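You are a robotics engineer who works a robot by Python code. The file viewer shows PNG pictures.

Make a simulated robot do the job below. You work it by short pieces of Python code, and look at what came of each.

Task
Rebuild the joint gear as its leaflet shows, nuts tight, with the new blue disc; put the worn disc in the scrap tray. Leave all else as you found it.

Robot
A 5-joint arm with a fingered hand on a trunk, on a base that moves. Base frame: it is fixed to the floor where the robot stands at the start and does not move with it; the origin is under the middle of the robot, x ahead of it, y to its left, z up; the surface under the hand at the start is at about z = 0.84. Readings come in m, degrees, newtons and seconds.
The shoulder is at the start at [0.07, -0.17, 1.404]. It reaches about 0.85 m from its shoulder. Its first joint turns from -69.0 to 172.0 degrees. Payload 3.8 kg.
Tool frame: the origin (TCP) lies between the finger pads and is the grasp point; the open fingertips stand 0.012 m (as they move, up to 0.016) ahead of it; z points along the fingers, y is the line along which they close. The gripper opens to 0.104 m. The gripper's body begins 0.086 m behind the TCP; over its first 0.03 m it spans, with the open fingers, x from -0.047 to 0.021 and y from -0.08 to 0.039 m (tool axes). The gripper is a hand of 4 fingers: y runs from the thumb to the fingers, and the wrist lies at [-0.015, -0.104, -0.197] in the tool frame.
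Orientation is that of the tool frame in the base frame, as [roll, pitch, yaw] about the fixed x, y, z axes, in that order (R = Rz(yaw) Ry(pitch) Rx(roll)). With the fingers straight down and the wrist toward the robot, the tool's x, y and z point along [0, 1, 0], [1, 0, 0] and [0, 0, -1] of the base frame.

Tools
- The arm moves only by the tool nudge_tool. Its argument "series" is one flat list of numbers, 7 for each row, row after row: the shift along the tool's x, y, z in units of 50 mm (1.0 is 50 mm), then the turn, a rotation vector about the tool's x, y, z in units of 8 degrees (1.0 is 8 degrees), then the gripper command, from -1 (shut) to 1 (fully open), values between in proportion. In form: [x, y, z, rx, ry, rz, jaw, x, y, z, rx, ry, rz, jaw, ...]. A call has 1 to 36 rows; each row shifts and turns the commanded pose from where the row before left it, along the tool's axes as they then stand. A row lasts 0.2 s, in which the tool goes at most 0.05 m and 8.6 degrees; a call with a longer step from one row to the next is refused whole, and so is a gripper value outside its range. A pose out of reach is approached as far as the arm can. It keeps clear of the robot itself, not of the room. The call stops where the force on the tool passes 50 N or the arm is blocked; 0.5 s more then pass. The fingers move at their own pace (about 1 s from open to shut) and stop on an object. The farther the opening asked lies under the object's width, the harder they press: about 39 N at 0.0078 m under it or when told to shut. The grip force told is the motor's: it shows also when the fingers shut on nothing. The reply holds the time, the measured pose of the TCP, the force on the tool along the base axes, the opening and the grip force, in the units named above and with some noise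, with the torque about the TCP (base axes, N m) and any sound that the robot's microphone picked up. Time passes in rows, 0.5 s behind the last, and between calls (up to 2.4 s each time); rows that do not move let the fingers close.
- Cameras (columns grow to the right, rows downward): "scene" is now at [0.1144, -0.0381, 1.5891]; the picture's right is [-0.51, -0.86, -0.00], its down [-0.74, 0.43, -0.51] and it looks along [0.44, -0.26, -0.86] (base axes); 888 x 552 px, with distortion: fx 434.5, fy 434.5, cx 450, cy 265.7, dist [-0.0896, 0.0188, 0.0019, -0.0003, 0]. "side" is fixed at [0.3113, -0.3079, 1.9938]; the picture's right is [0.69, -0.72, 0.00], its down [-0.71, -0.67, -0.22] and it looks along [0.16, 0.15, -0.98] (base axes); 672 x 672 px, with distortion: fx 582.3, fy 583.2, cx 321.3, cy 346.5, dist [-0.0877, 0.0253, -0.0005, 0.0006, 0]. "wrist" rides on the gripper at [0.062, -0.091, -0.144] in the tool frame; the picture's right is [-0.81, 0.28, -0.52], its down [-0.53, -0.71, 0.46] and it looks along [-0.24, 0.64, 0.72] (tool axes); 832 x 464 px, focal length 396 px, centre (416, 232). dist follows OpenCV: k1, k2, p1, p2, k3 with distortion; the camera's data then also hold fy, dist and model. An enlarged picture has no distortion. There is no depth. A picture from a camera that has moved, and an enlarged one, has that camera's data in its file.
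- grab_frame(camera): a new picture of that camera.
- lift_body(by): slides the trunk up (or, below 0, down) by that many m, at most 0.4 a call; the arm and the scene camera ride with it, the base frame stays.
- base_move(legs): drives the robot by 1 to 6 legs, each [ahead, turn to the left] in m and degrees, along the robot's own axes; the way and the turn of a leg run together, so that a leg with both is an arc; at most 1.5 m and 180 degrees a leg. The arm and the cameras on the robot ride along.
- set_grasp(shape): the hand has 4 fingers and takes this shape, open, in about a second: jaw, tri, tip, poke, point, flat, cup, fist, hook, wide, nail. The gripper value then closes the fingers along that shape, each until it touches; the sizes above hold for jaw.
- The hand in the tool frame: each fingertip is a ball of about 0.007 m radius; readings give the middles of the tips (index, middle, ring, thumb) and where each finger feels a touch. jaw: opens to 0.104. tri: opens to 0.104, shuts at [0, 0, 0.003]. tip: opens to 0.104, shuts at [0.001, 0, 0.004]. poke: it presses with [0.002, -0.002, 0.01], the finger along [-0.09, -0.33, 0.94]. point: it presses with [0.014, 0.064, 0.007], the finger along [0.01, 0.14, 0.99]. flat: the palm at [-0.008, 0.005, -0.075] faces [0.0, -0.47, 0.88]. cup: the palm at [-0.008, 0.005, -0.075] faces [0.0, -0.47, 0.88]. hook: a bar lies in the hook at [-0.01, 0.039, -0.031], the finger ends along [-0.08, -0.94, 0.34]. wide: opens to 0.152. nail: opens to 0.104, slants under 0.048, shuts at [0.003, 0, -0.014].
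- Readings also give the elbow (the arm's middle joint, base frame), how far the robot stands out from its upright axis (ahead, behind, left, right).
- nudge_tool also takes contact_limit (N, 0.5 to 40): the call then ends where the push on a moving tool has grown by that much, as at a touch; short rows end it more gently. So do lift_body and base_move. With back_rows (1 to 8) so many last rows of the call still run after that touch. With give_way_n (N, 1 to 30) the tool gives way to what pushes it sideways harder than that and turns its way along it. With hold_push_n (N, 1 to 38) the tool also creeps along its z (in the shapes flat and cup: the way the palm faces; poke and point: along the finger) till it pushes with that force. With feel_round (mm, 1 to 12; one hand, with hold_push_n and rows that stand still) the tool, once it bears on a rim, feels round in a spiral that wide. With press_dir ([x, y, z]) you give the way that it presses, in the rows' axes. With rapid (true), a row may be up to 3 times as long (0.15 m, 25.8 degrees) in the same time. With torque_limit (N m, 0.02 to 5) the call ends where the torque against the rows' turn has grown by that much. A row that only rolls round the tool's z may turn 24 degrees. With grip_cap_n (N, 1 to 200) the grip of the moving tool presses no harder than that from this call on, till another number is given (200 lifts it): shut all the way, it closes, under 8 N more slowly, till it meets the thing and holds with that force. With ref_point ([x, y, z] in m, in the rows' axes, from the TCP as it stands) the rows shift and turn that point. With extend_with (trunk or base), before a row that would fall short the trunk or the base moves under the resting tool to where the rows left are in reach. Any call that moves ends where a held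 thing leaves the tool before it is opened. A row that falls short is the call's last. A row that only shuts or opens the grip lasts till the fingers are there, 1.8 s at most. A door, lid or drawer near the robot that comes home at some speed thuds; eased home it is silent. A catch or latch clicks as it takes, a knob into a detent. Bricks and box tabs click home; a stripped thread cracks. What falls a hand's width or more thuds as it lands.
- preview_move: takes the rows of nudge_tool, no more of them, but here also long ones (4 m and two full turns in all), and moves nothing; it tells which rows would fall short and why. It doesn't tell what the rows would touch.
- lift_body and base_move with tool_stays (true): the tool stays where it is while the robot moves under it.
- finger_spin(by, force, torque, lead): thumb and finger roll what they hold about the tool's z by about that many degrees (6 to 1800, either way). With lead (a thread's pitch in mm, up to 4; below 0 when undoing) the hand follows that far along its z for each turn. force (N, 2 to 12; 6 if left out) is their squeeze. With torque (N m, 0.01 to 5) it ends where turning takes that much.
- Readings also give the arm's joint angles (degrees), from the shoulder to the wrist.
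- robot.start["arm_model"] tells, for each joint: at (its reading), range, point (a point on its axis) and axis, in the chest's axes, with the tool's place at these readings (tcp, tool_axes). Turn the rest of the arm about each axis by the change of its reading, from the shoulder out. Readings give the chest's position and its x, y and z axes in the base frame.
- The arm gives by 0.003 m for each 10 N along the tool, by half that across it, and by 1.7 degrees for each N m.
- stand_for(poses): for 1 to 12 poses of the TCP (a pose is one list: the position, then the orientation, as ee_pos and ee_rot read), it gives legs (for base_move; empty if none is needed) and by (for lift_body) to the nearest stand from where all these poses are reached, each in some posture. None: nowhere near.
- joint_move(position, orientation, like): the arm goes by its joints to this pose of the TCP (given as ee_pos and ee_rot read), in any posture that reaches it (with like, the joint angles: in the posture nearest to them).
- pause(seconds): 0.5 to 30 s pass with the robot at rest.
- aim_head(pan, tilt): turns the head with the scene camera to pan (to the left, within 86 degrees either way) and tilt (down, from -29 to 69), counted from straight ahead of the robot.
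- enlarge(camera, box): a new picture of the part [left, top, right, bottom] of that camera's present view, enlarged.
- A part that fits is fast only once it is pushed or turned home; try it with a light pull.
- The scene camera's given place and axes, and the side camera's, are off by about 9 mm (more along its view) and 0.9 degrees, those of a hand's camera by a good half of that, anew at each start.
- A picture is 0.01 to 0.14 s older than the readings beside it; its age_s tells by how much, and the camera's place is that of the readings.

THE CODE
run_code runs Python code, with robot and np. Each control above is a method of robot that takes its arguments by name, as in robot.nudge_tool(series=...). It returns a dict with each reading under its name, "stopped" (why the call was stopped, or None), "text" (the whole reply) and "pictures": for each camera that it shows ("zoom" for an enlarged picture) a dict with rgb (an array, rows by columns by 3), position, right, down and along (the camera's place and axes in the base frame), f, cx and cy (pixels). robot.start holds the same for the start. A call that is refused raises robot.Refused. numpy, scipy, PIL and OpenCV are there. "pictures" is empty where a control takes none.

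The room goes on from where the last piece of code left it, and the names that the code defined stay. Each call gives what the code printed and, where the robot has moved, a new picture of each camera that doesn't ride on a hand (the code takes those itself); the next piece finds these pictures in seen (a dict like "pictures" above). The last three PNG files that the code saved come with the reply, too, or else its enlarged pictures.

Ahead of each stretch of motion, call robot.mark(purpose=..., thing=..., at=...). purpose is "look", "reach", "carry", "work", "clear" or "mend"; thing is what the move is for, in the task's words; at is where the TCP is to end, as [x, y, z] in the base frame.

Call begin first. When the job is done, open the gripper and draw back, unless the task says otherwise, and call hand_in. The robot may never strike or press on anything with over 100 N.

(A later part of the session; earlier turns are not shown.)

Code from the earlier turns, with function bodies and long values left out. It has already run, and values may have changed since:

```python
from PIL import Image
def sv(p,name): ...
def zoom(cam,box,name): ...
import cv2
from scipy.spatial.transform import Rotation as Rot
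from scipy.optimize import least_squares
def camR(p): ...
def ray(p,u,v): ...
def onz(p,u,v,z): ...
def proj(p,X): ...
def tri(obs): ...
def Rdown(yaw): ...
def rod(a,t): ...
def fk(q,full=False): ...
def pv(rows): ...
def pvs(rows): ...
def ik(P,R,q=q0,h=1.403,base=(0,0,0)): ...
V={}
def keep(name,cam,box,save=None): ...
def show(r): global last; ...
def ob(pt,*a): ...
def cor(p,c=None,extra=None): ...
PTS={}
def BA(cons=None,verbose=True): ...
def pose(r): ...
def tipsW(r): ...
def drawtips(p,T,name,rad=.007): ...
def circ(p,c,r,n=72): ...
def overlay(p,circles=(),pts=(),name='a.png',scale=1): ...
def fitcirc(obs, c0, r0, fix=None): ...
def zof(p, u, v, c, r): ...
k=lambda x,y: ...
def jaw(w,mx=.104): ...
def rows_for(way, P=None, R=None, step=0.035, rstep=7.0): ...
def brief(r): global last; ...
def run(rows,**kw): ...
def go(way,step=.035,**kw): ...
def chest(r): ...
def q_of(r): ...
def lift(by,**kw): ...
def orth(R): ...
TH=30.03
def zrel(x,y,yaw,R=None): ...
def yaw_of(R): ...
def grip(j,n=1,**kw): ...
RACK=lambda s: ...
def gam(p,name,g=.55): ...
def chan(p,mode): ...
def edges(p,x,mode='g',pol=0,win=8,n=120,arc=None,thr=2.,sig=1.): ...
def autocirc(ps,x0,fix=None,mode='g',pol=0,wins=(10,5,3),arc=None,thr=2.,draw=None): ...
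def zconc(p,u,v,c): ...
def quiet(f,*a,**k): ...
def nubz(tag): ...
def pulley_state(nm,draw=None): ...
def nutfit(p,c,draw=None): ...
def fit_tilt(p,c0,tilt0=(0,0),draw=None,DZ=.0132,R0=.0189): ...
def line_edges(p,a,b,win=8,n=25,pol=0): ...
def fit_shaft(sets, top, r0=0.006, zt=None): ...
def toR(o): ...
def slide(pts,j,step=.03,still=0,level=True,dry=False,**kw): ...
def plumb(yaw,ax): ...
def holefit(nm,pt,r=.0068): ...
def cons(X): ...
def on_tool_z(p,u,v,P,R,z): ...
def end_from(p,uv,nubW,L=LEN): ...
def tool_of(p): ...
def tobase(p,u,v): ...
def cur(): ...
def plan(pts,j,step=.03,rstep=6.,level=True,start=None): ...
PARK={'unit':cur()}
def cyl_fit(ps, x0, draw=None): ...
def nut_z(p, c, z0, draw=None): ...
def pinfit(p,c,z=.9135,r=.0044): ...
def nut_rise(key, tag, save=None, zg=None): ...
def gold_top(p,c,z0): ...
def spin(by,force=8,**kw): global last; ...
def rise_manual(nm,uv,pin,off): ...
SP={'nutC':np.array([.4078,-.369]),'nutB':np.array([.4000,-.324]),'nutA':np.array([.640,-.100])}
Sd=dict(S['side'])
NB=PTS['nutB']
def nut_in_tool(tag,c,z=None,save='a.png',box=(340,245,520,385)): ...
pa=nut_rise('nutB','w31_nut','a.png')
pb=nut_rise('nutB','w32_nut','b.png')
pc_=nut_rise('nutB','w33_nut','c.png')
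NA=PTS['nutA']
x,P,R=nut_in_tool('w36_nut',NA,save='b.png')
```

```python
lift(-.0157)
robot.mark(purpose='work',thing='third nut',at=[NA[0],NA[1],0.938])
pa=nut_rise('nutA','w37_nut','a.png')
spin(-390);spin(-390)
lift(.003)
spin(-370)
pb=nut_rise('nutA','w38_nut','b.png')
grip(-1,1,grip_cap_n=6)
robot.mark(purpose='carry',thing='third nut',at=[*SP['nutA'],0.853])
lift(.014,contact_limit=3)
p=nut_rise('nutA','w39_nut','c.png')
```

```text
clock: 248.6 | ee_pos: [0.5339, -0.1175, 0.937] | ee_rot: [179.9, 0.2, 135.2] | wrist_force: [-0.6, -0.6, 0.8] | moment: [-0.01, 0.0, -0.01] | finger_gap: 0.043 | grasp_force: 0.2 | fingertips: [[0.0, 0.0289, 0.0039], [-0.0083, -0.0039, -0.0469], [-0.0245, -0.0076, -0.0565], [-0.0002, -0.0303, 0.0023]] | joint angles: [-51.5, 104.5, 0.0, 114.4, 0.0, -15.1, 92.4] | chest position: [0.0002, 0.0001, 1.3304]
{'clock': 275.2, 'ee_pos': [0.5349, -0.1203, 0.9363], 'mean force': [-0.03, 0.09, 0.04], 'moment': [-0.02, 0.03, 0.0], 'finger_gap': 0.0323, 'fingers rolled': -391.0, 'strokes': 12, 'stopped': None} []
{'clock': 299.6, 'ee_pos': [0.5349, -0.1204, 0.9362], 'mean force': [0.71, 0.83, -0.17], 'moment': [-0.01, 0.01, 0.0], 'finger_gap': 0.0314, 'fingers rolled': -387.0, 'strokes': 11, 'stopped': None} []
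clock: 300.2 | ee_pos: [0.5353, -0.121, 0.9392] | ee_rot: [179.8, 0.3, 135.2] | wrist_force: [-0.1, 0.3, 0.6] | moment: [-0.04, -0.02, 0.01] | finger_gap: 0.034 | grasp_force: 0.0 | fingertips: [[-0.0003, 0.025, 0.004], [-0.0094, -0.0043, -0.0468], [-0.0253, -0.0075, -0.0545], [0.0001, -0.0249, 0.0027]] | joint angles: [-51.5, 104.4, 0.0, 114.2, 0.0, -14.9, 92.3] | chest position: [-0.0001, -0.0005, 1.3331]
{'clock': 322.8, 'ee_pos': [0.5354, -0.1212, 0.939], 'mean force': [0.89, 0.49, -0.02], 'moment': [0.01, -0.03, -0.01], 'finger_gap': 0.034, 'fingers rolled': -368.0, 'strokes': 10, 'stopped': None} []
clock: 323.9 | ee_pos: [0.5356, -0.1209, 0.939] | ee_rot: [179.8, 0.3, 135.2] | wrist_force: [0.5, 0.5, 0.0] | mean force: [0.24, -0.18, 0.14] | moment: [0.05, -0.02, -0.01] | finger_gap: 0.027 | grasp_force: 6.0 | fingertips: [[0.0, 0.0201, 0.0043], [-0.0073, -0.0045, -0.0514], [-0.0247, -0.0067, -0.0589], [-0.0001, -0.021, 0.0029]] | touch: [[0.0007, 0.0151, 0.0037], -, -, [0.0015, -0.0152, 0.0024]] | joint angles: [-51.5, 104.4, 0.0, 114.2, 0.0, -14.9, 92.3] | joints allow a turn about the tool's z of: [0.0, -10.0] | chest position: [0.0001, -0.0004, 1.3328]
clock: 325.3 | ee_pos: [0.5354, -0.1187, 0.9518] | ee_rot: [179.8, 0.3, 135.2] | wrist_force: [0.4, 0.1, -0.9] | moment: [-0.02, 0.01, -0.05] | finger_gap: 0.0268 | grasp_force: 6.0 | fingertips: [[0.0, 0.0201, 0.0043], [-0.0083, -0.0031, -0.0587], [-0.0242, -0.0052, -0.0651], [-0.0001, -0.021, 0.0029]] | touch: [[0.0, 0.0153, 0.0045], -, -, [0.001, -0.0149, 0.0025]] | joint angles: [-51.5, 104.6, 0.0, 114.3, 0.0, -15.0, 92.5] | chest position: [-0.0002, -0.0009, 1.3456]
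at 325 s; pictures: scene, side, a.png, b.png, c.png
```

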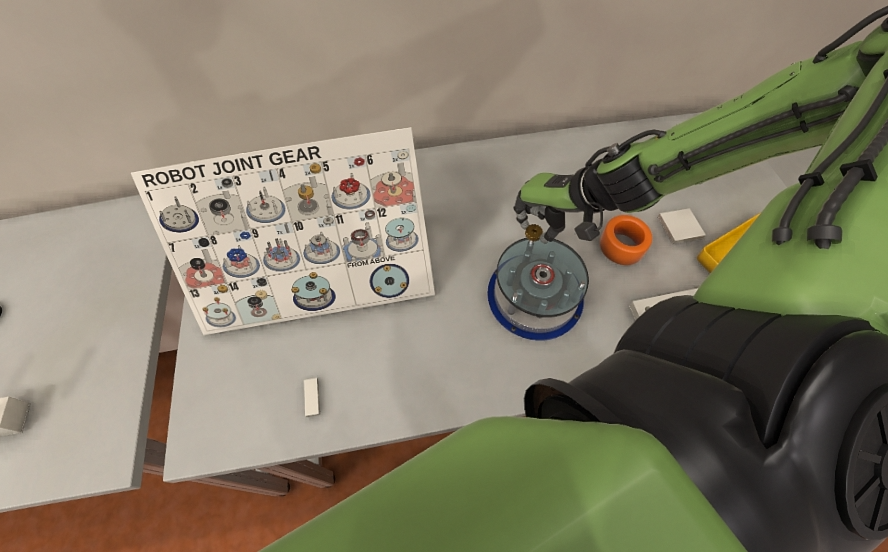

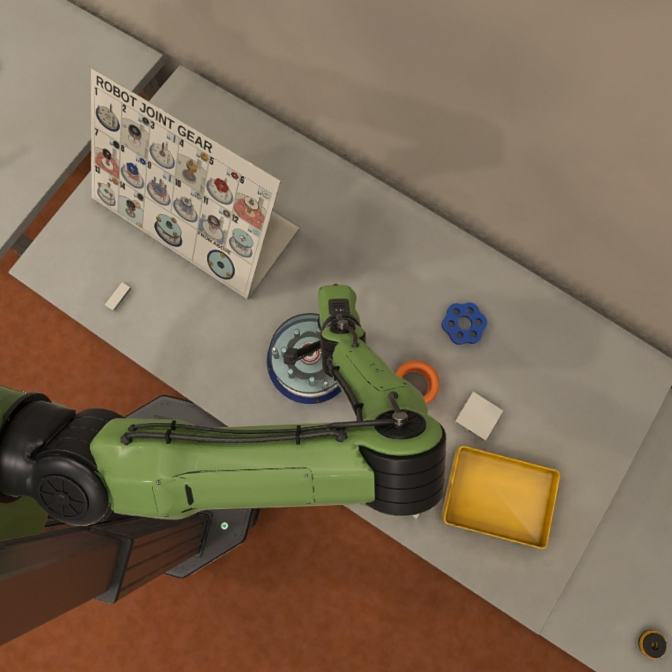

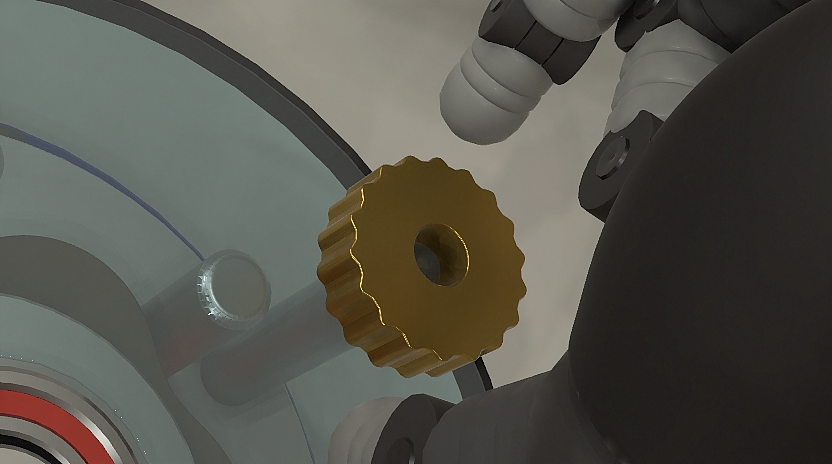

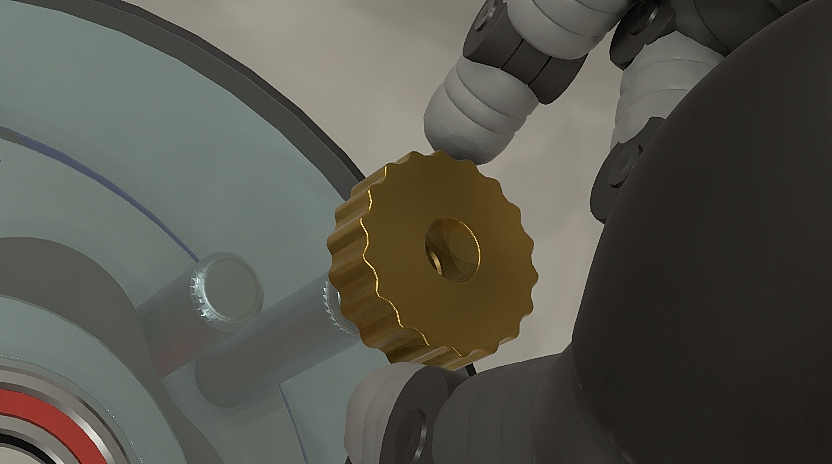

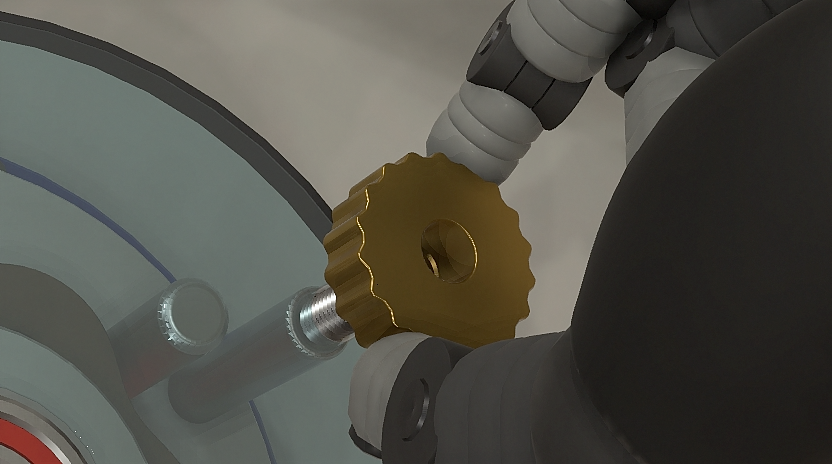

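```python
slide([(*SP['nutA'],135)],-1)
P,R=cur();print(P)
lift(.8535+.007-P[2])
lift(-.013,contact_limit=3)
PARK['nutA']=cur();print(PARK['nutA'][0])
robot.mark(purpose='clear',thing='third nut',at=[*SP['nutA'],0.95])
grip(jaw(.042),1)
keep('w40_nut','wrist',[340,245,520,385]);gam(V['w40_nut'],'a.png',.8)
keep('w40_all','wrist',[0,0,832,464],'b.png')
```

```text
clock: 326.8 | ee_pos: [0.6393, -0.1003, 1.0288] | ee_rot: [-180.0, 0.0, 134.6] | wrist_force: [0.2, -0.4, -1.3] | moment: [0.0, 0.0, -0.01] | finger_gap: 0.0268 | grasp_force: 6.1 | fingertips: [[0.0, 0.0201, 0.0043], [-0.0083, -0.0031, -0.0587], [-0.0242, -0.0052, -0.0651], [-0.0001, -0.021, 0.0029]] | touch: [[-0.0003, 0.0153, 0.0042], -, -, [0.0013, -0.0154, 0.0026]] | joint angles: [-48.4, 122.0, 0.0, 98.6, 0.0, 1.8, 110.6] | joints allow a turn about the tool's z of: [0.0, 0.0] | chest position: [0.0002, -0.0005, 1.3456]
   aim [ 0.64   -0.1     1.0264] miss mm [-0.7 -0.3  2.4] deg [-0.   0.  -0.4]
[ 0.6404 -0.1003  1.028 ]
clock: 329.2 | ee_pos: [0.6402, -0.0979, 0.8615] | ee_rot: [180.0, 0.1, 134.6] | wrist_force: [-0.5, 0.4, -0.9] | moment: [-0.01, 0.01, -0.02] | finger_gap: 0.0268 | grasp_force: 6.2 | fingertips: [[0.0, 0.0201, 0.0043], [-0.0083, -0.0031, -0.0587], [-0.0242, -0.0052, -0.0651], [-0.0001, -0.021, 0.0029]] | touch: [[-0.0004, 0.0154, 0.0038], -, -, [0.0007, -0.015, 0.0029]] | joint angles: [-48.5, 121.9, 0.0, 98.6, 0.0, 1.6, 110.5] | chest position: [-0.0, 0.0001, 1.1792]
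clock: 330.6 | ee_pos: [0.6408, -0.099, 0.855] | ee_rot: [-179.9, 0.1, 134.6] | wrist_force: [1.0, 0.2, 0.9] | moment: [0.02, 0.01, 0.01] | finger_gap: 0.0267 | grasp_force: 6.4 | fingertips: [[-0.0002, 0.0194, 0.0031], [-0.0083, -0.0031, -0.0587], [-0.0242, -0.0052, -0.0651], [-0.0001, -0.021, 0.0029]] | touch: [[0.0006, 0.0143, 0.0039], -, -, [0.0009, -0.0161, 0.003]] | joint angles: [-48.5, 122.0, 0.0, 98.6, 0.0, 1.7, 110.6] | chest position: [-0.0, 0.0006, 1.1734] | stopped: the force on the tool changed by as much as was asked; the commanded pose is now the measured one
[ 0.6403 -0.0996  0.8541]
clock: 332.0 | ee_pos: [0.6406, -0.0991, 0.8547] | ee_rot: [-179.8, 0.0, 134.7] | wrist_force: [-0.7, -0.6, -0.2] | mean force: [0.21, 0.0, 0.27] | moment: [0.03, -0.02, -0.04] | finger_gap: 0.0399 | grasp_force: 0.0 | fingertips: [[0.0003, 0.0281, 0.0035], [-0.009, -0.0035, -0.0479], [-0.0255, -0.0075, -0.056], [-0.0014, -0.0282, 0.0026]] | joint angles: [-48.5, 122.0, 0.0, 98.6, 0.0, 1.7, 110.6] | joints allow a turn about the tool's z of: [0.0, 0.0] | chest position: [-0.0, 0.0006, 1.1733]
at 332 s; pictures: scene, side, a.png, b.png
```

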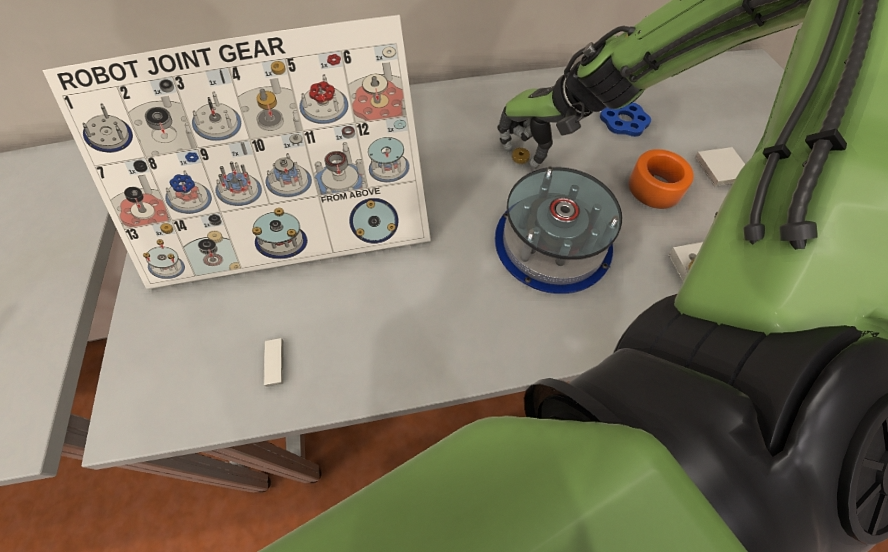

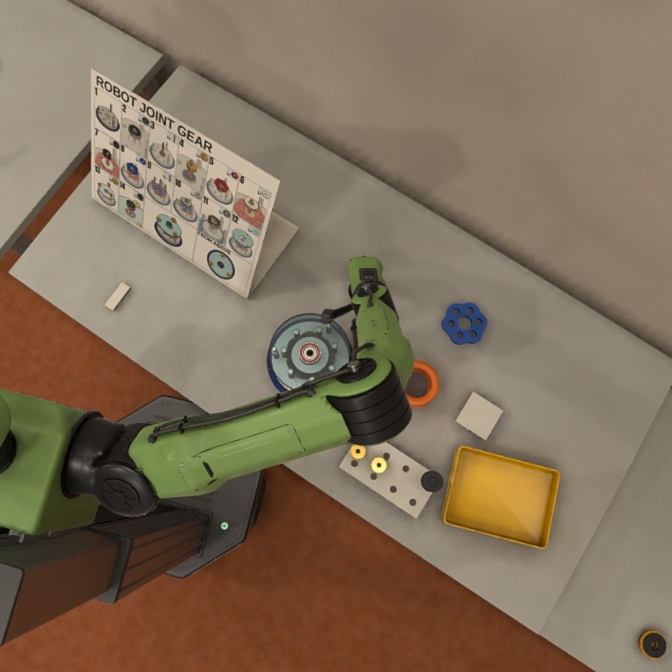

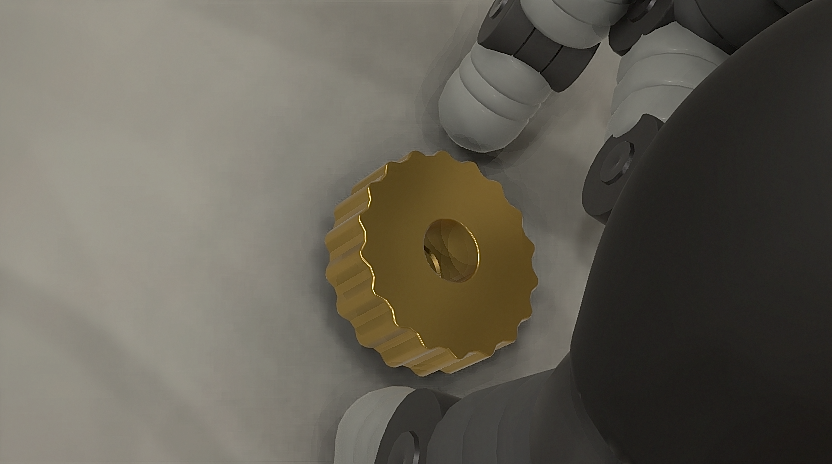

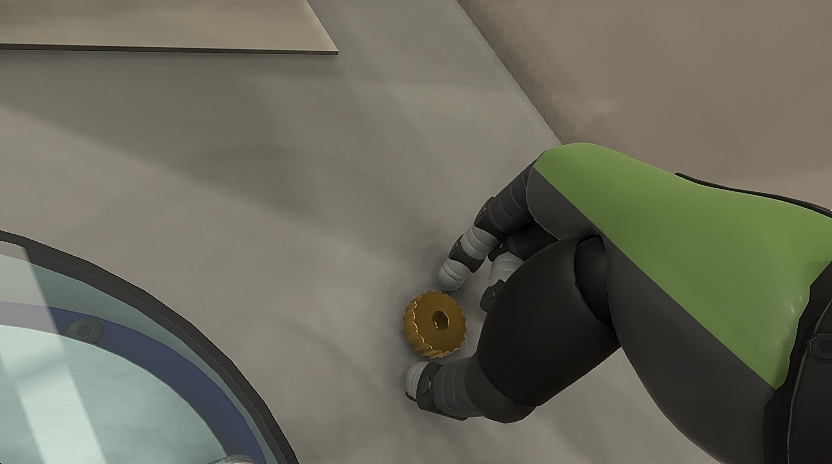

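```python
keep('c40_gear','scene',[485,155,635,300]);keep('s40_gear','side',[255,300,367,412])
G=np.array([.4677,-.1312])
robot.mark(purpose='reach',thing='cover',at=[G[0],G[1],0.904])
lift(1.375-last['chest position'][2])
brief(robot.set_grasp(shape='wide'))
```

```text
clock: 334.9 | ee_pos: [0.64, -0.0994, 1.0553] | ee_rot: [-179.9, -0.1, 134.7] | wrist_force: [0.9, 0.1, -0.4] | moment: [-0.02, 0.0, 0.0] | finger_gap: 0.04 | grasp_force: 0.0 | fingertips: [[0.0003, 0.0281, 0.0035], [-0.009, -0.0039, -0.0471], [-0.0255, -0.0075, -0.056], [-0.0014, -0.0282, 0.0026]] | joint angles: [-48.4, 121.8, 0.0, 98.7, 0.0, 1.7, 110.4] | chest position: [0.0005, -0.0001, 1.3728]
clock: 335.8 | ee_pos: [0.6409, -0.0993, 1.0556] | ee_rot: [-179.9, -0.1, 134.7] | wrist_force: [-0.6, -0.1, -0.7] | moment: [0.04, -0.01, -0.01] | finger_gap: 0.1499 | grasp_force: 0.0 | fingertips: [[0.0058, 0.0822, -0.0135], [-0.0119, 0.0791, -0.0109], [-0.0283, 0.0774, -0.0128], [-0.0011, -0.082, -0.0139]] | joint angles: [-48.4, 121.9, 0.0, 98.6, 0.0, 1.7, 110.5] | chest position: [0.0002, 0.0009, 1.374]
at 336 s; pictures: scene, side, 321_zoom.png, 322_zoom.png
```

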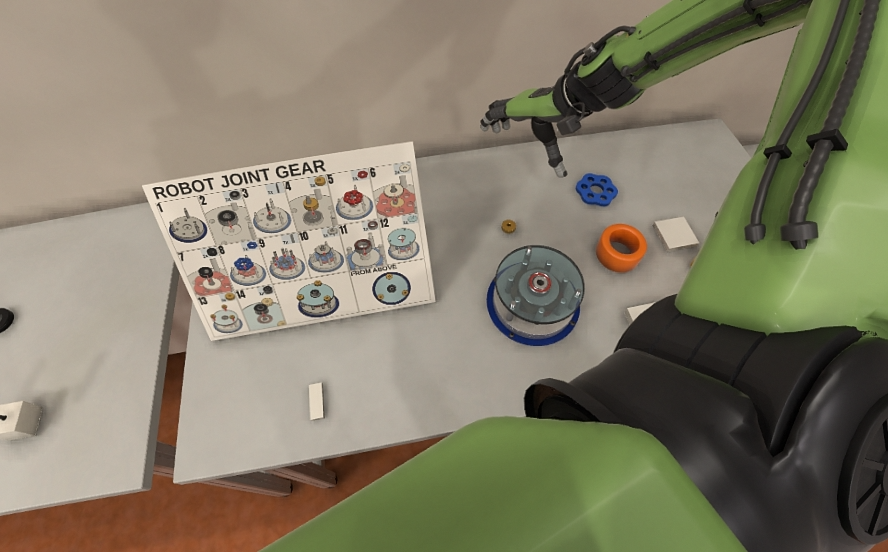

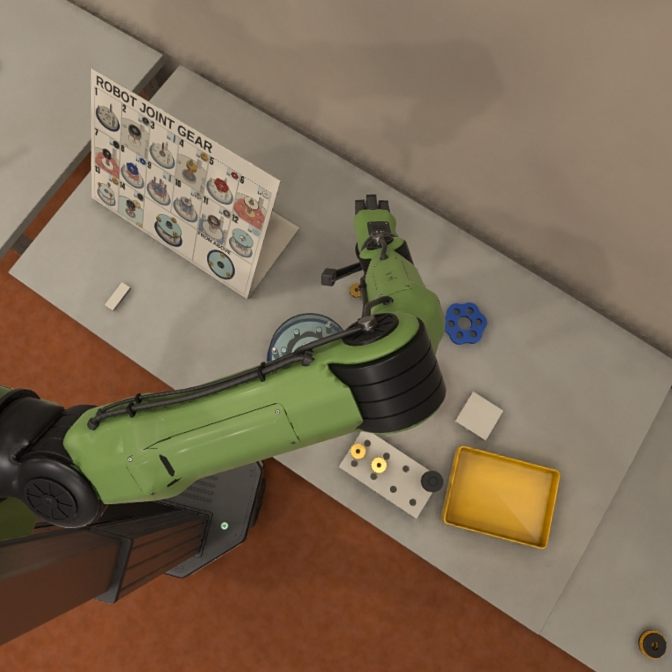

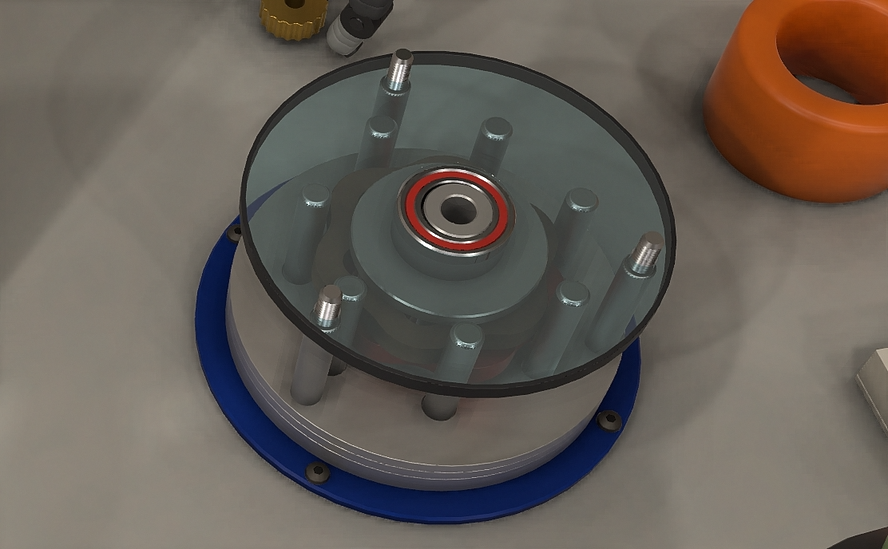

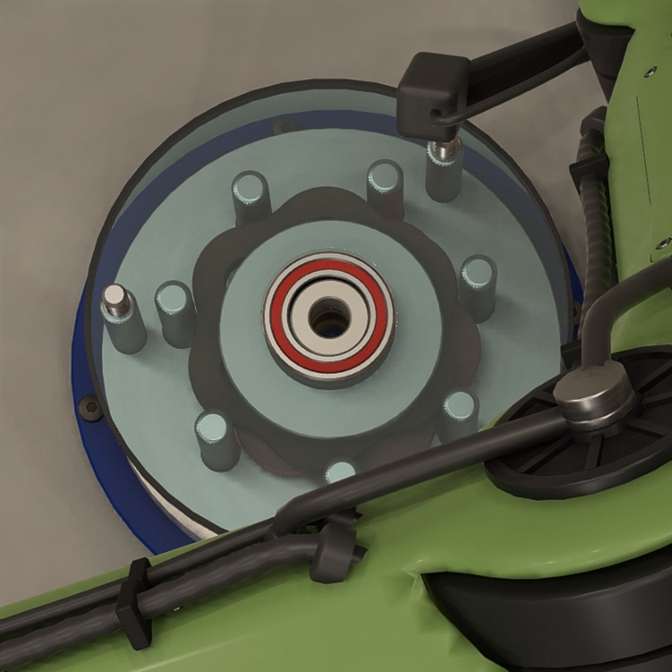

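```python
Rc=Rdown(135);tc=G-(Rc@np.array([.003,-.0005,0]))[:2]
slide([(*tc,135)],1,still=1)
keep('w41_all','wrist',[0,0,832,464],'a.png');keep('c41_gear','scene',[455,200,625,360],'b.png')
P,R=cur();print(P)
T=np.array(last['fingertips'])
for cx in [-.005,0,.004,.008,.012,.016,.02]:
    cys=np.arange(-.004,.004,.0001);m=[min(np.hypot(T[:,0]-cx,T[:,1]-cy)) for cy in cys];i=int(np.argmax(m));print(cx,round(cys[i],4),np.hypot(T[:,0]-cx,T[:,1]-cys[i])-.0761)
```

```text
clock: 338.1 | ee_pos: [0.4714, -0.1333, 0.9457] | ee_rot: [-179.9, 0.0, 134.7] | wrist_force: [0.1, 0.3, -0.6] | moment: [-0.03, -0.01, 0.01] | finger_gap: 0.1521 | grasp_force: 0.1 | fingertips: [[0.0057, 0.0819, -0.0152], [-0.0112, 0.0836, -0.013], [-0.0276, 0.0828, -0.0175], [-0.0005, -0.0833, -0.0153]] | joint angles: [-53.8, 90.8, 0.0, 120.4, 0.0, -21.7, 79.0] | joints allow a turn about the tool's z of: [0.0, 0.0] | chest position: [0.0003, 0.0006, 1.375]
   aim [ 0.4702 -0.133   0.9446] miss mm [ 1.2 -0.3  1.1] deg [-0.07  0.07 -0.3 ]
[ 0.4698 -0.1341  0.945 ]
-0.005 -0.0004 [0.0069 0.0081 0.0101 0.0069]
0 -0.0006 [0.0066 0.0088 0.0117 0.0066]
0.004 -0.0008 [0.0066 0.0097 0.0133 0.0065]
0.008 -0.0009 [0.0067 0.0106 0.0149 0.0067]
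0.012 -0.0011 [0.0071 0.0117 0.0167 0.007 ]
0.016 -0.0012 [0.0076 0.013  0.0185 0.0076]
0.02 -0.0014 [0.0084 0.0144 0.0206 0.0083]
at 338 s; pictures: scene, side, a.png, b.png
```

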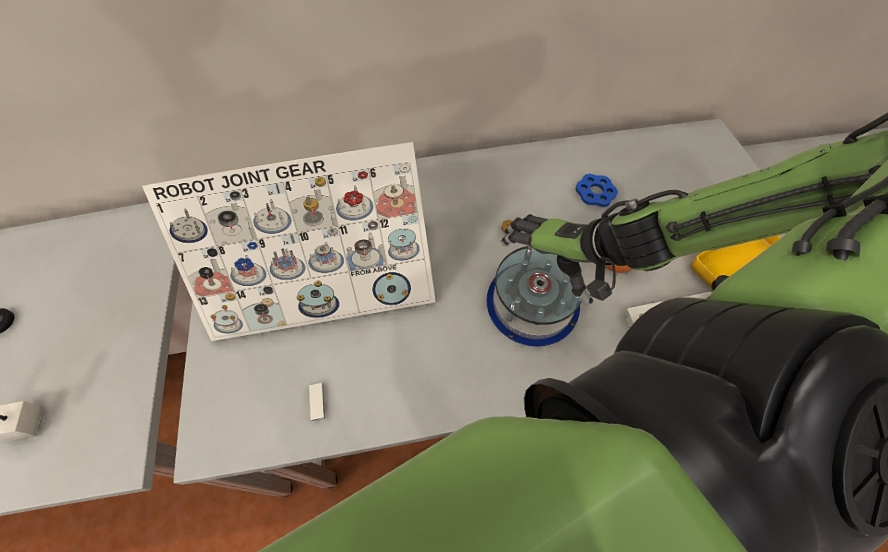

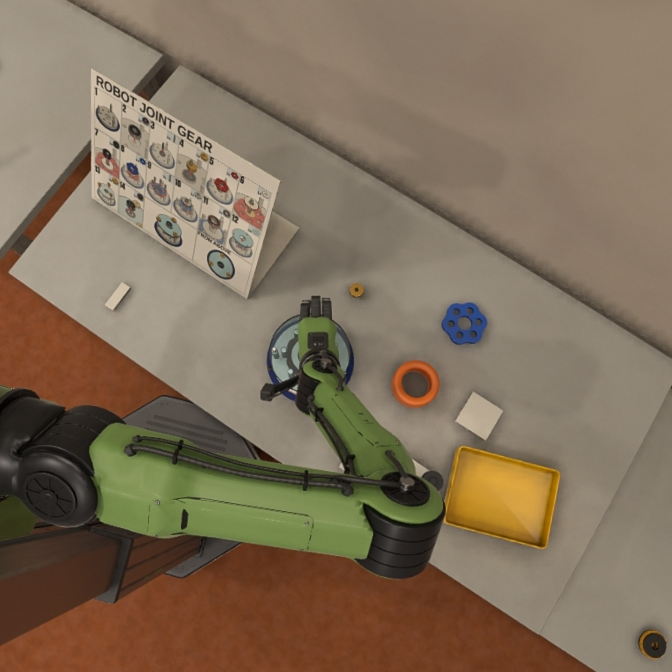

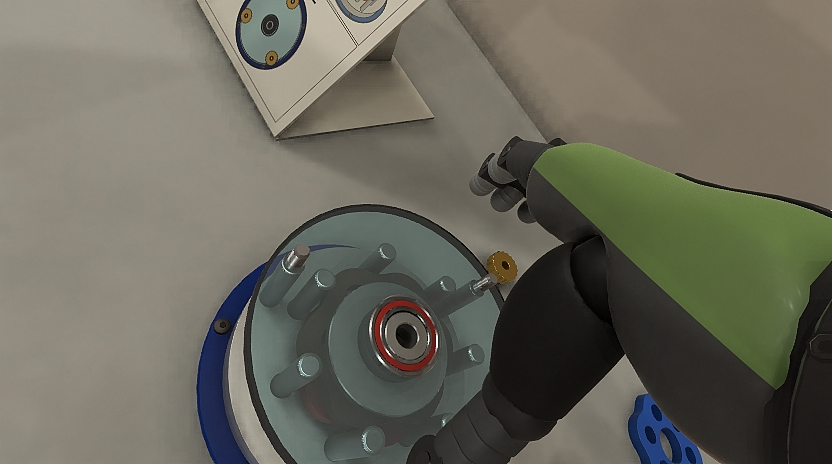

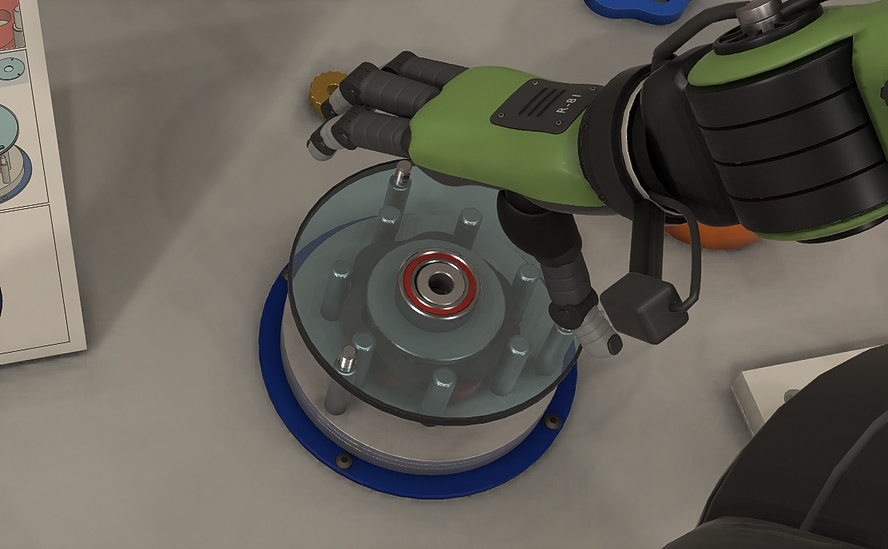

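```python
keep('c41_th','scene',[555,262,600,305]);gam(V['c41_th'],'a.png',.6)
keep('c41_fi','scene',[490,205,545,255]);gam(V['c41_fi'],'b.png',.6)
P,R=cur()
def grid(p,x0,ys,zs,name):
    im=(255*(np.asarray(p['rgb'])/255.)**.6).astype(np.uint8).copy()
    for y in ys:
        for z in zs:
            u=proj(cor(p),P+R@np.array([x0,y,z]))[0];cv2.circle(im,(int(u[0]),int(u[1])),2,(255,255,0),-1)
            if z==zs[-1]: cv2.putText(im,str(int(round(y*1000))),(int(u[0])-12,int(u[1])+16),0,.4,(255,0,0),1)
            if y==ys[0]: cv2.putText(im,str(int(round(z*1000))),(int(u[0])+4,int(u[1])),0,.4,(0,0,255),1)
    Image.fromarray(im).save(name)
grid(V['c41_th'],0,np.arange(-.10,-.039,.01),np.arange(-.06,.001,.01),'a.png')
grid(V['c41_fi'],.0057,np.arange(.10,.039,-.01),np.arange(-.06,.001,.01),'b.png')
```

```text
at 338 s; pictures: a.png, b.png
```

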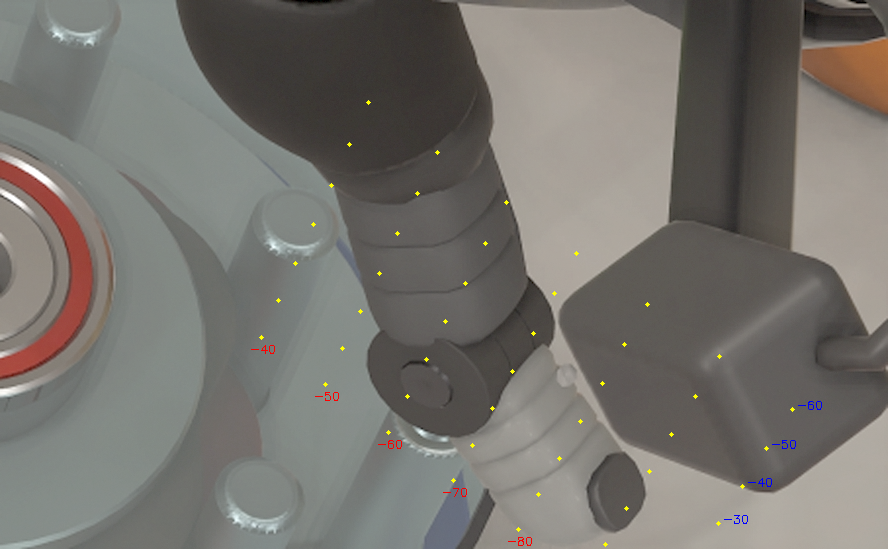

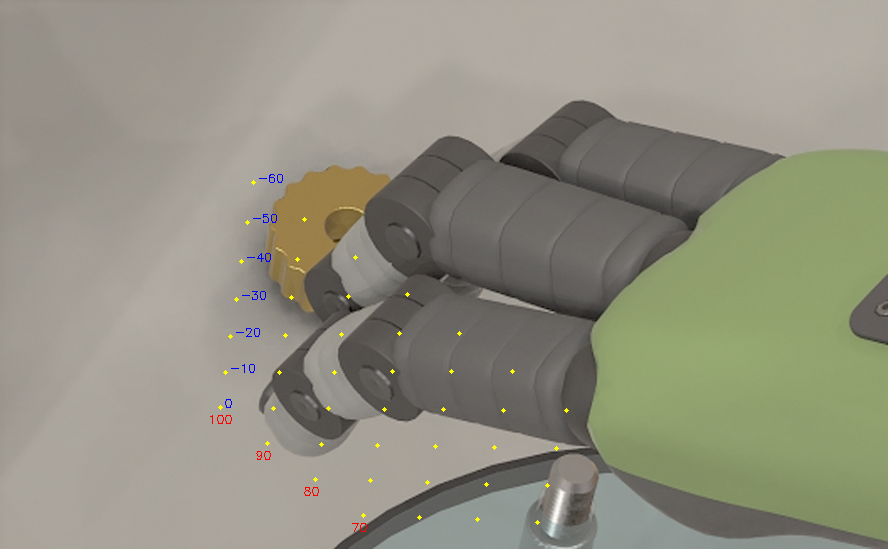

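```python
keep('c41_ring','scene',[560,215,660,290]);
ps=[V['c0_disc'],V['w0_disc'],V['s0_ring'],V['c16_gear']]
def orange(a): return np.clip((a[...,0]-a[...,2])/(a.sum(2)+1)*300,0,150)
# silhouette fit: rounded cylinder
def ring_pts(p):
    m=(orange(np.asarray(p['rgb']).astype(float))>95).astype(np.uint8);a=np.asarray(p['rgb']).astype(int);m&=(a[...,1]<.62*a[...,0]).astype(np.uint8)
    cs,_=cv2.findContours(m,cv2.RETR_EXTERNAL,cv2.CHAIN_APPROX_NONE);c=max(cs,key=cv2.contourArea)[:,0,:].astype(float)
    h,w=m.shape;c=c[(c[:,0]>3)&(c[:,0]<w-4)&(c[:,1]>3)&(c[:,1]<h-4)];return c[::6]
R_=[(ray(cor(p),*u)) for p in [V['w0_disc'],V['s0_ring'],V['c0_ring'],V['c0_rack']] for u in ring_pts(p)]
O=np.array([a for a,b in R_]);D=np.array([b for a,b in R_])
def f(x):
    cx,cy,zt,ro,rr=x;zz=np.linspace(.8405-.01,zt+.01,90);t=(zz[None]-O[:,2:3])/D[:,2:3];Q=O[:,None,:2]+t[...,None]*D[:,None,:2]
    r=np.linalg.norm(Q-[cx,cy],axis=2);a=r-(ro-rr);b=np.abs(zz[None]-(zt+.8405)/2)-((zt-.8405)/2-rr)
    d=np.hypot(np.maximum(a,0),np.maximum(b,0))+np.minimum(np.maximum(a,b),0)-rr;return d.min(1)*1000
s=least_squares(f,[.57,-.312,.89,.046,.006],x_scale=.001,loss='cauchy',f_scale=.4);print('ring',s.x,np.median(np.abs(s.fun)));RING=s.x
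def Rside(az,pitch=0):
    a,p=np.radians([az,pitch]);z=np.array([np.cos(a)*np.cos(p),np.sin(a)*np.cos(p),-np.sin(p)]);x=np.array([np.sin(a),-np.cos(a),0]);return np.c_[x,np.cross(z,x),z]
qs=np.array([-37,80,120,-30,-100.])
for az in [0,10,23,35,50]:
    d=np.array([np.cos(np.radians(az)),np.sin(np.radians(az))])
    out=[]
    for nm,c,z,pt in [('gear',G-.062*d,.917,0),('pre',G-.10*d,.917,0),('ring',RING[:2]-.062*d,.895,10)]:
        q,h,e=ik([*c,z],Rside(az,pt),q=qs,base=(0,0,TH));out.append(f'{nm} q{q.round(0)} h{h:.3f} e{e:.1f}')
    print(az,' | '.join(out))
```

```text
ring [ 0.5709 -0.3161  0.8874  0.0428  0.0016] 0.450576202781248
0 gear q[ -38.   46.  144.  -75. -113.] h1.273 e92.2 | pre q[ -43.   41.  144.  -72. -116.] h1.297 e113.3 | ring q[ -31.   39.   75.  -13. -121.] h1.487 e21.7
10 gear q[ -42.   49.  144.  -68. -116.] h1.275 e87.0 | pre q[ -46.   44.  144.  -66. -120.] h1.297 e107.5 | ring q[ -33.   40.   70.   -1. -127.] h1.487 e2.4
23 gear q[ -39.   24.   88.    2. -152.] h1.487 e32.9 | pre q[ -43.   23.   87.    7. -152.] h1.487 e42.5 | ring q[ -44.   52.   76.    8. -123.] h1.430 e0.0
35 gear q[ -44.   31.   91.    7. -153.] h1.464 e0.0 | pre q[ -45.   28.   84.   15. -155.] h1.487 e0.9 | ring q[ -49.   61.   73.   21. -122.] h1.395 e0.0
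50 gear q[ -53.   50.   98.   13. -145.] h1.401 e0.0 | pre q[ -54.   47.   91.   21. -147.] h1.420 e0.0 | ring q[ -53.   71.   66.   39. -124.] h1.347 e0.0
at 338 s; pictures: 335_zoom.png
```

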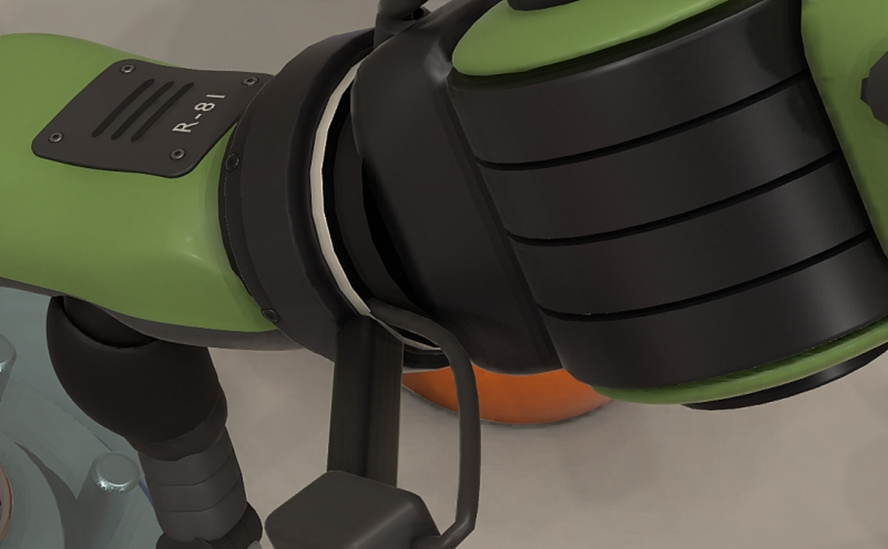

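```python
P,R=tool_of(V['w14_hub']);grid(V['c14_hub'],.009,np.arange(.06,-.061,-.01),np.arange(-.10,.011,.01),'a.png')
im=Image.open('a.png').crop((180,0,640,400)).resize((1150,1000),Image.BICUBIC);im.save('a.png')
# ring: outline by edges
def sil_fit(ps,x0):
    x=np.array(x0)
    def dist(x,O,D):
        cx,cy,zt,ro,rr=x;zz=np.linspace(.8405-.01,zt+.01,140);t=(zz[None]-O[:,2:3])/D[:,2:3];Q=O[:,None,:2]+t[...,None]*D[:,None,:2]
        r=np.linalg.norm(Q-[cx,cy],axis=2);a=r-(ro-rr);b=np.abs(zz[None]-(zt+.8405)/2)-((zt-.8405)/2-rr)
        return (np.hypot(np.maximum(a,0),np.maximum(b,0))+np.minimum(np.maximum(a,b),0)-rr).min(1)*1000
    R_=[]
    for p in ps:
        a=np.asarray(p['rgb']).astype(float);sat=(a[...,0]-a[...,2])/(a[...,0]+1);m=((sat>.55)&(a[...,1]<.6*a[...,0])&(a[...,0]>30)).astype(np.uint8)
        m=cv2.morphologyEx(m,cv2.MORPH_CLOSE,np.ones((5,5),np.uint8))
        cs,_=cv2.findContours(m,cv2.RETR_EXTERNAL,cv2.CHAIN_APPROX_NONE);c=max(cs,key=cv2.contourArea)[:,0,:].astype(float);h,w=m.shape
        c=c[(c[:,0]>3)&(c[:,0]<w-4)&(c[:,1]>3)&(c[:,1]<h-4)][::8];R_+=[ray(cor(p),*u) for u in c]
    O=np.array([a for a,b in R_]);D=np.array([b for a,b in R_])
    s=least_squares(dist,x,args=(O,D),x_scale=.001,loss='cauchy',f_scale=.5,bounds=([0,-1,.8,.03,.004],[1,0,1,.06,.009]));print(s.x,np.median(np.abs(s.fun)));return s.x
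RING=sil_fit([V['w0_disc'],V['s0_ring'],V['c0_ring'],V['c40_gear'],V['w16_rack']],[.57,-.312,.89,.046,.006])
overlay(V['w0_disc'],[(RING[:3],RING[3]-RING[4]),(RING[:3]-[0,0,RING[4]],RING[3]),(np.r_[RING[:2],.8405+RING[4]],RING[3]),(RING[:3],.031)],name='b.png',scale=1.4)
```

```text
[ 0.5706 -0.3154  0.8886  0.0435  0.004 ] 0.45654660588430535
at 338 s; pictures: a.png, b.png
```

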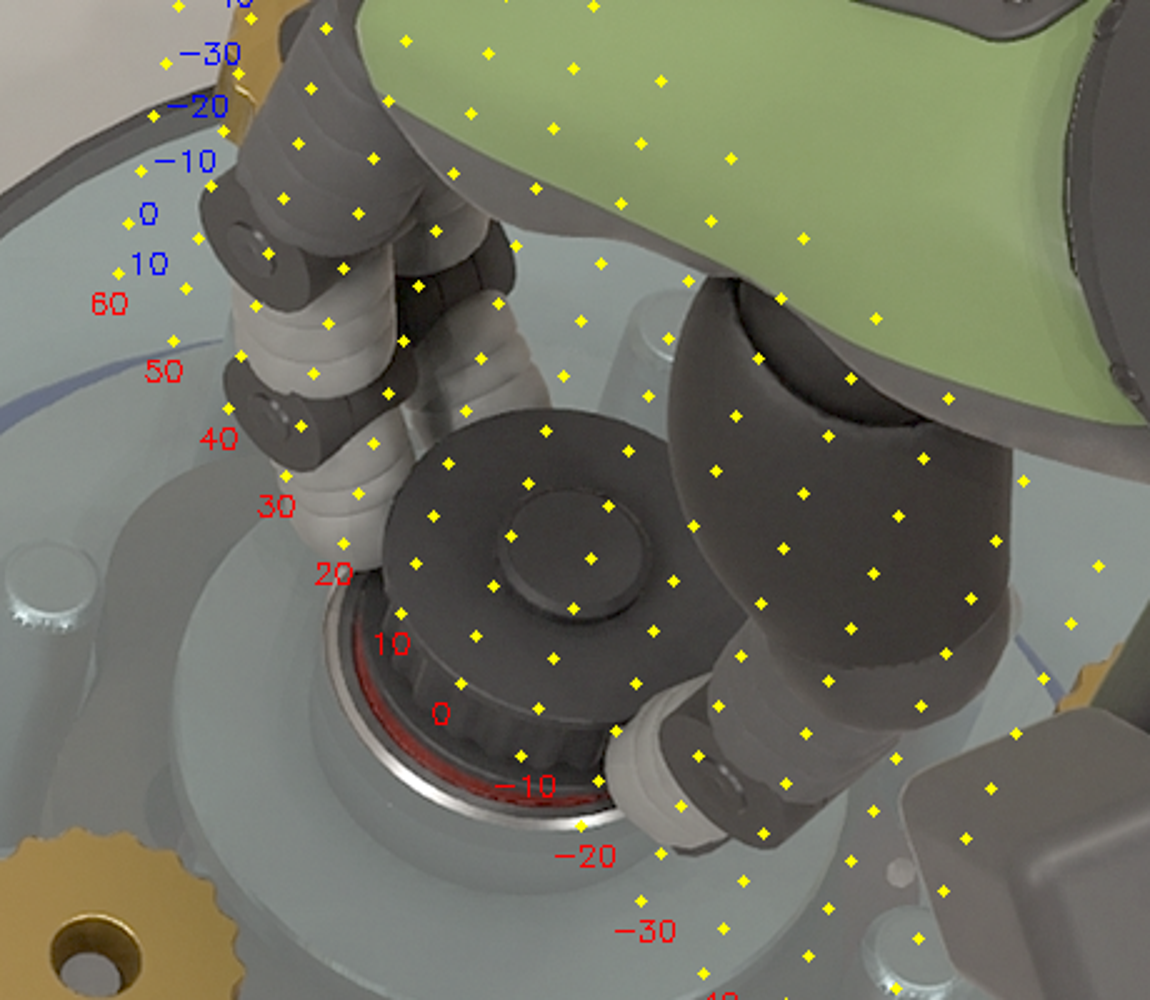

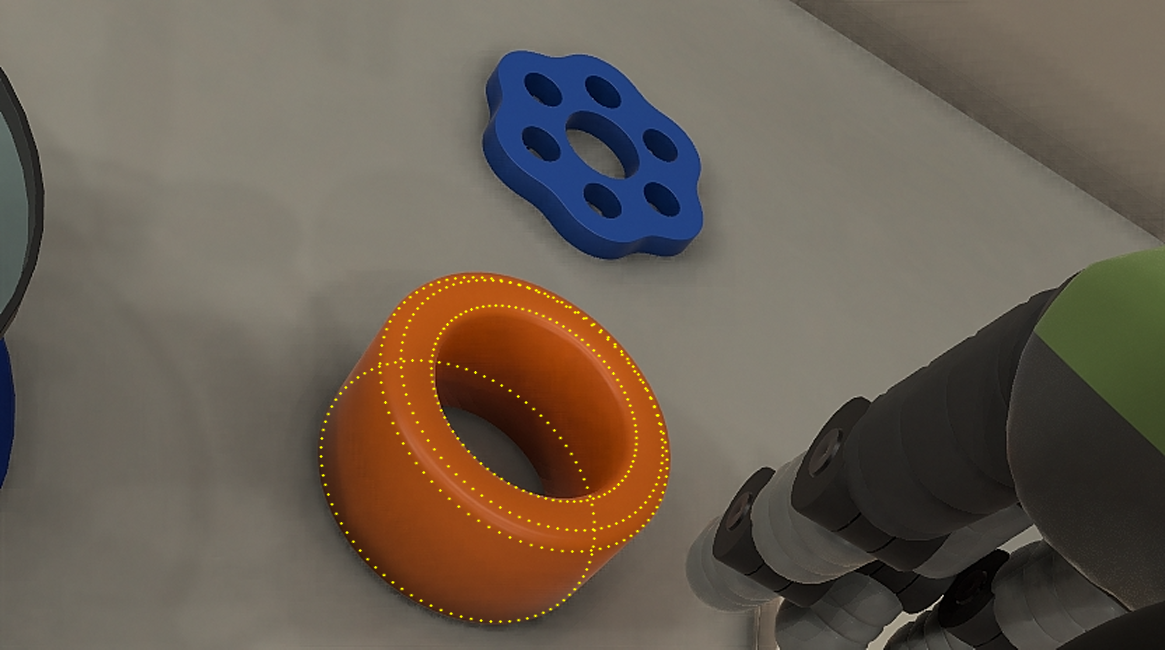

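```python
def hand_pts(w):
    a=w/2+.007;L=[]
    for x in (.009,-.009): L+=[(x,a,.004,.007),(x,a+.006,-.012,.009),(x,.027+.25*w,-.035,.010),(x,.025,-.075,.014)]
    L+=[(-.028,.025,-.04,.011),(-.028,.022,-.075,.014),(0,-a,.003,.008),(0,-a-.013,-.009,.010),(0,-.035-.3*w,-.04,.014),(0,-.04,-.075,.024),(-.013,0,-.10,.034),(-.013,-.04,-.125,.036),(-.015,-.07,-.155,.045),(-.015,-.104,-.197,.06),(.062,-.091,-.144,.026)]
    return np.array(L)
OB={'gear':('c',G,.077,.9295),'flange':('c',G,.088,.85),'ring':('c',RING[:2],.045,.89),'unit':('c',np.array([.4455,-.4545]),.02,.94),'nutC':('c',SP['nutC'],.016,.876),'nutB':('c',SP['nutB'],.016,.876),'nutA':('c',SP['nutA'],.016,.856),
    'rack':('b',np.array([.4116,-.393]),9.9,(.046,.09),.8615),'tray':('b',np.array([.522,-.586]),31,(.085,.11),.88),'bench':('b',np.array([.57,-.15]),9.9,(.305,1.2),.8405),'pad':('b',np.array([.616,-.451]),10,(.036,.036),.855),'disc':('c',np.array([.738,-.306]),.047,.851)}
def clear(P,R,w=.03,skip=(),extra=None):
    H=hand_pts(w)
    if extra is not None: H=np.vstack([H,extra])
    W=P+H[:,:3]@R.T;out={}
    for k,o in OB.items():
        if k in skip: continue
        if o[0]=='c': d=np.maximum(np.linalg.norm(W[:,:2]-o[1],axis=1)-o[2],0);zt=o[3]
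        else:
            t=np.radians(o[2]);l=(W[:,:2]-o[1])@np.array([[np.cos(t),-np.sin(t)],[np.sin(t),np.cos(t)]]);d=np.linalg.norm(np.maximum(np.abs(l)-o[3],0),axis=1);zt=o[4]
        out[k]=float((np.hypot(d,np.maximum(W[:,2]-zt,0))-H[:,3]).min())
    return out
def path_clear(way,w=.03,skip=(),extra=None,dz=0):
    m={}
    for x in way:
        for k,v in clear(np.array(x[0])+[0,0,dz],x[1],w,skip,extra).items(): m[k]=min(m.get(k,9),v)
    return {k:round(v,3) for k,v in m.items() if v<.04}
Rb=Rot.from_euler('z',TH,degrees=True).as_matrix()
def fkw(q,h):
    p,r=fk(q);return Rb@p+[0,0,h],Rb@r
for c in [(462,447),(559,470),(548,547),(445,522)]: print('tray',onz(cor(Sd),*c,.878).round(3))
AZ=42;d=np.array([np.cos(np.radians(AZ)),np.sin(np.radians(AZ))])
pinch=G+.061*np.array([np.cos(np.radians(205)),np.sin(np.radians(205))]);tg=pinch-.004*d
qg,hg,e=ik([*tg,.9168],Rside(AZ,-2),q=np.array([-48,40,95,10,-150.]),base=(0,0,TH));print(tg,qg,hg,e)
for az in [42,44,46,48]:
    print(az,ik([*(tg-.036*d),.9168],Rside(az,-2),q=qg,base=(0,0,TH)))
for az in [25,30,35,40]:
    dd=np.array([np.cos(np.radians(az)),np.sin(np.radians(az))]);Pp=np.r_[RING[:2]-.065*dd,.893]
    for pt in (8,14):
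        print('ring',az,pt,np.round(ik(Pp,Rside(az,pt),q=qg,base=(0,0,TH))[1:],3),path_clear([(Pp,Rside(az,pt)),(Pp-np.r_[.03*dd,0],Rside(az,pt))],.025))
```

```text
tray [ 0.539 -0.46   0.878]
tray [ 0.633 -0.625  0.878]
tray [ 0.509 -0.699  0.878]
tray [ 0.413 -0.527  0.878]
[ 0.4094 -0.1597] [ -48.8914   36.8633   96.951     9.5128 -151.2046] 1.4271933454117764 8.797331359227327e-13
42 (array([ -50.062 ,   34.6182,   90.5372,   16.877 , -153.5513]), 1.4480113178102199, 4.945923885261844e-13)
44 (array([ -51.4473,   36.8252,   92.056 ,   17.2218, -152.8583]), 1.4387425626422907, 2.0964286501235617e-13)
46 (array([ -52.6835,   38.9766,   93.2499,   17.759 , -152.2474]), 1.430475037240688, 5.630670145109907e-13)
48 (array([ -53.7988,   41.0758,   94.1833,   18.4495, -151.7123]), 1.4230225766608506, 1.5593309669925943e-13)
ring 25 8 [1.431 0.   ] {'ring': 0.012, 'unit': 0.03, 'nutC': -0.011, 'nutB': 0.01, 'rack': -0.007, 'bench': 0.014}
ring 25 14 [1.412 0.   ] {'ring': 0.014, 'unit': 0.03, 'nutC': -0.003, 'nutB': 0.013, 'rack': -0.002, 'bench': 0.019}
ring 30 8 [1.413 0.   ] {'ring': 0.012, 'unit': 0.015, 'nutC': -0.008, 'nutB': 0.021, 'rack': -0.007, 'bench': 0.014}
ring 30 14 [1.402 0.   ] {'ring': 0.014, 'unit': 0.015, 'nutC': -0.0, 'nutB': 0.023, 'rack': -0.002, 'bench': 0.019}
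ring 35 8 [1.396 0.   ] {'ring': 0.012, 'unit': 0.001, 'nutC': -0.005, 'nutB': 0.033, 'rack': -0.007, 'bench': 0.014}
ring 35 14 [1.391 0.   ] {'ring': 0.014, 'unit': 0.0, 'nutC': 0.002, 'nutB': 0.035, 'rack': -0.002, 'bench': 0.019}
ring 40 8 [1.379 0.   ] {'ring': 0.012, 'unit': -0.014, 'nutC': 0.009, 'rack': -0.005, 'bench': 0.014}
ring 40 14 [1.378 0.   ] {'ring': 0.014, 'unit': -0.014, 'nutC': 0.012, 'rack': -0.002, 'bench': 0.019}
at 338 s; pictures: none, as the robot has not moved
```

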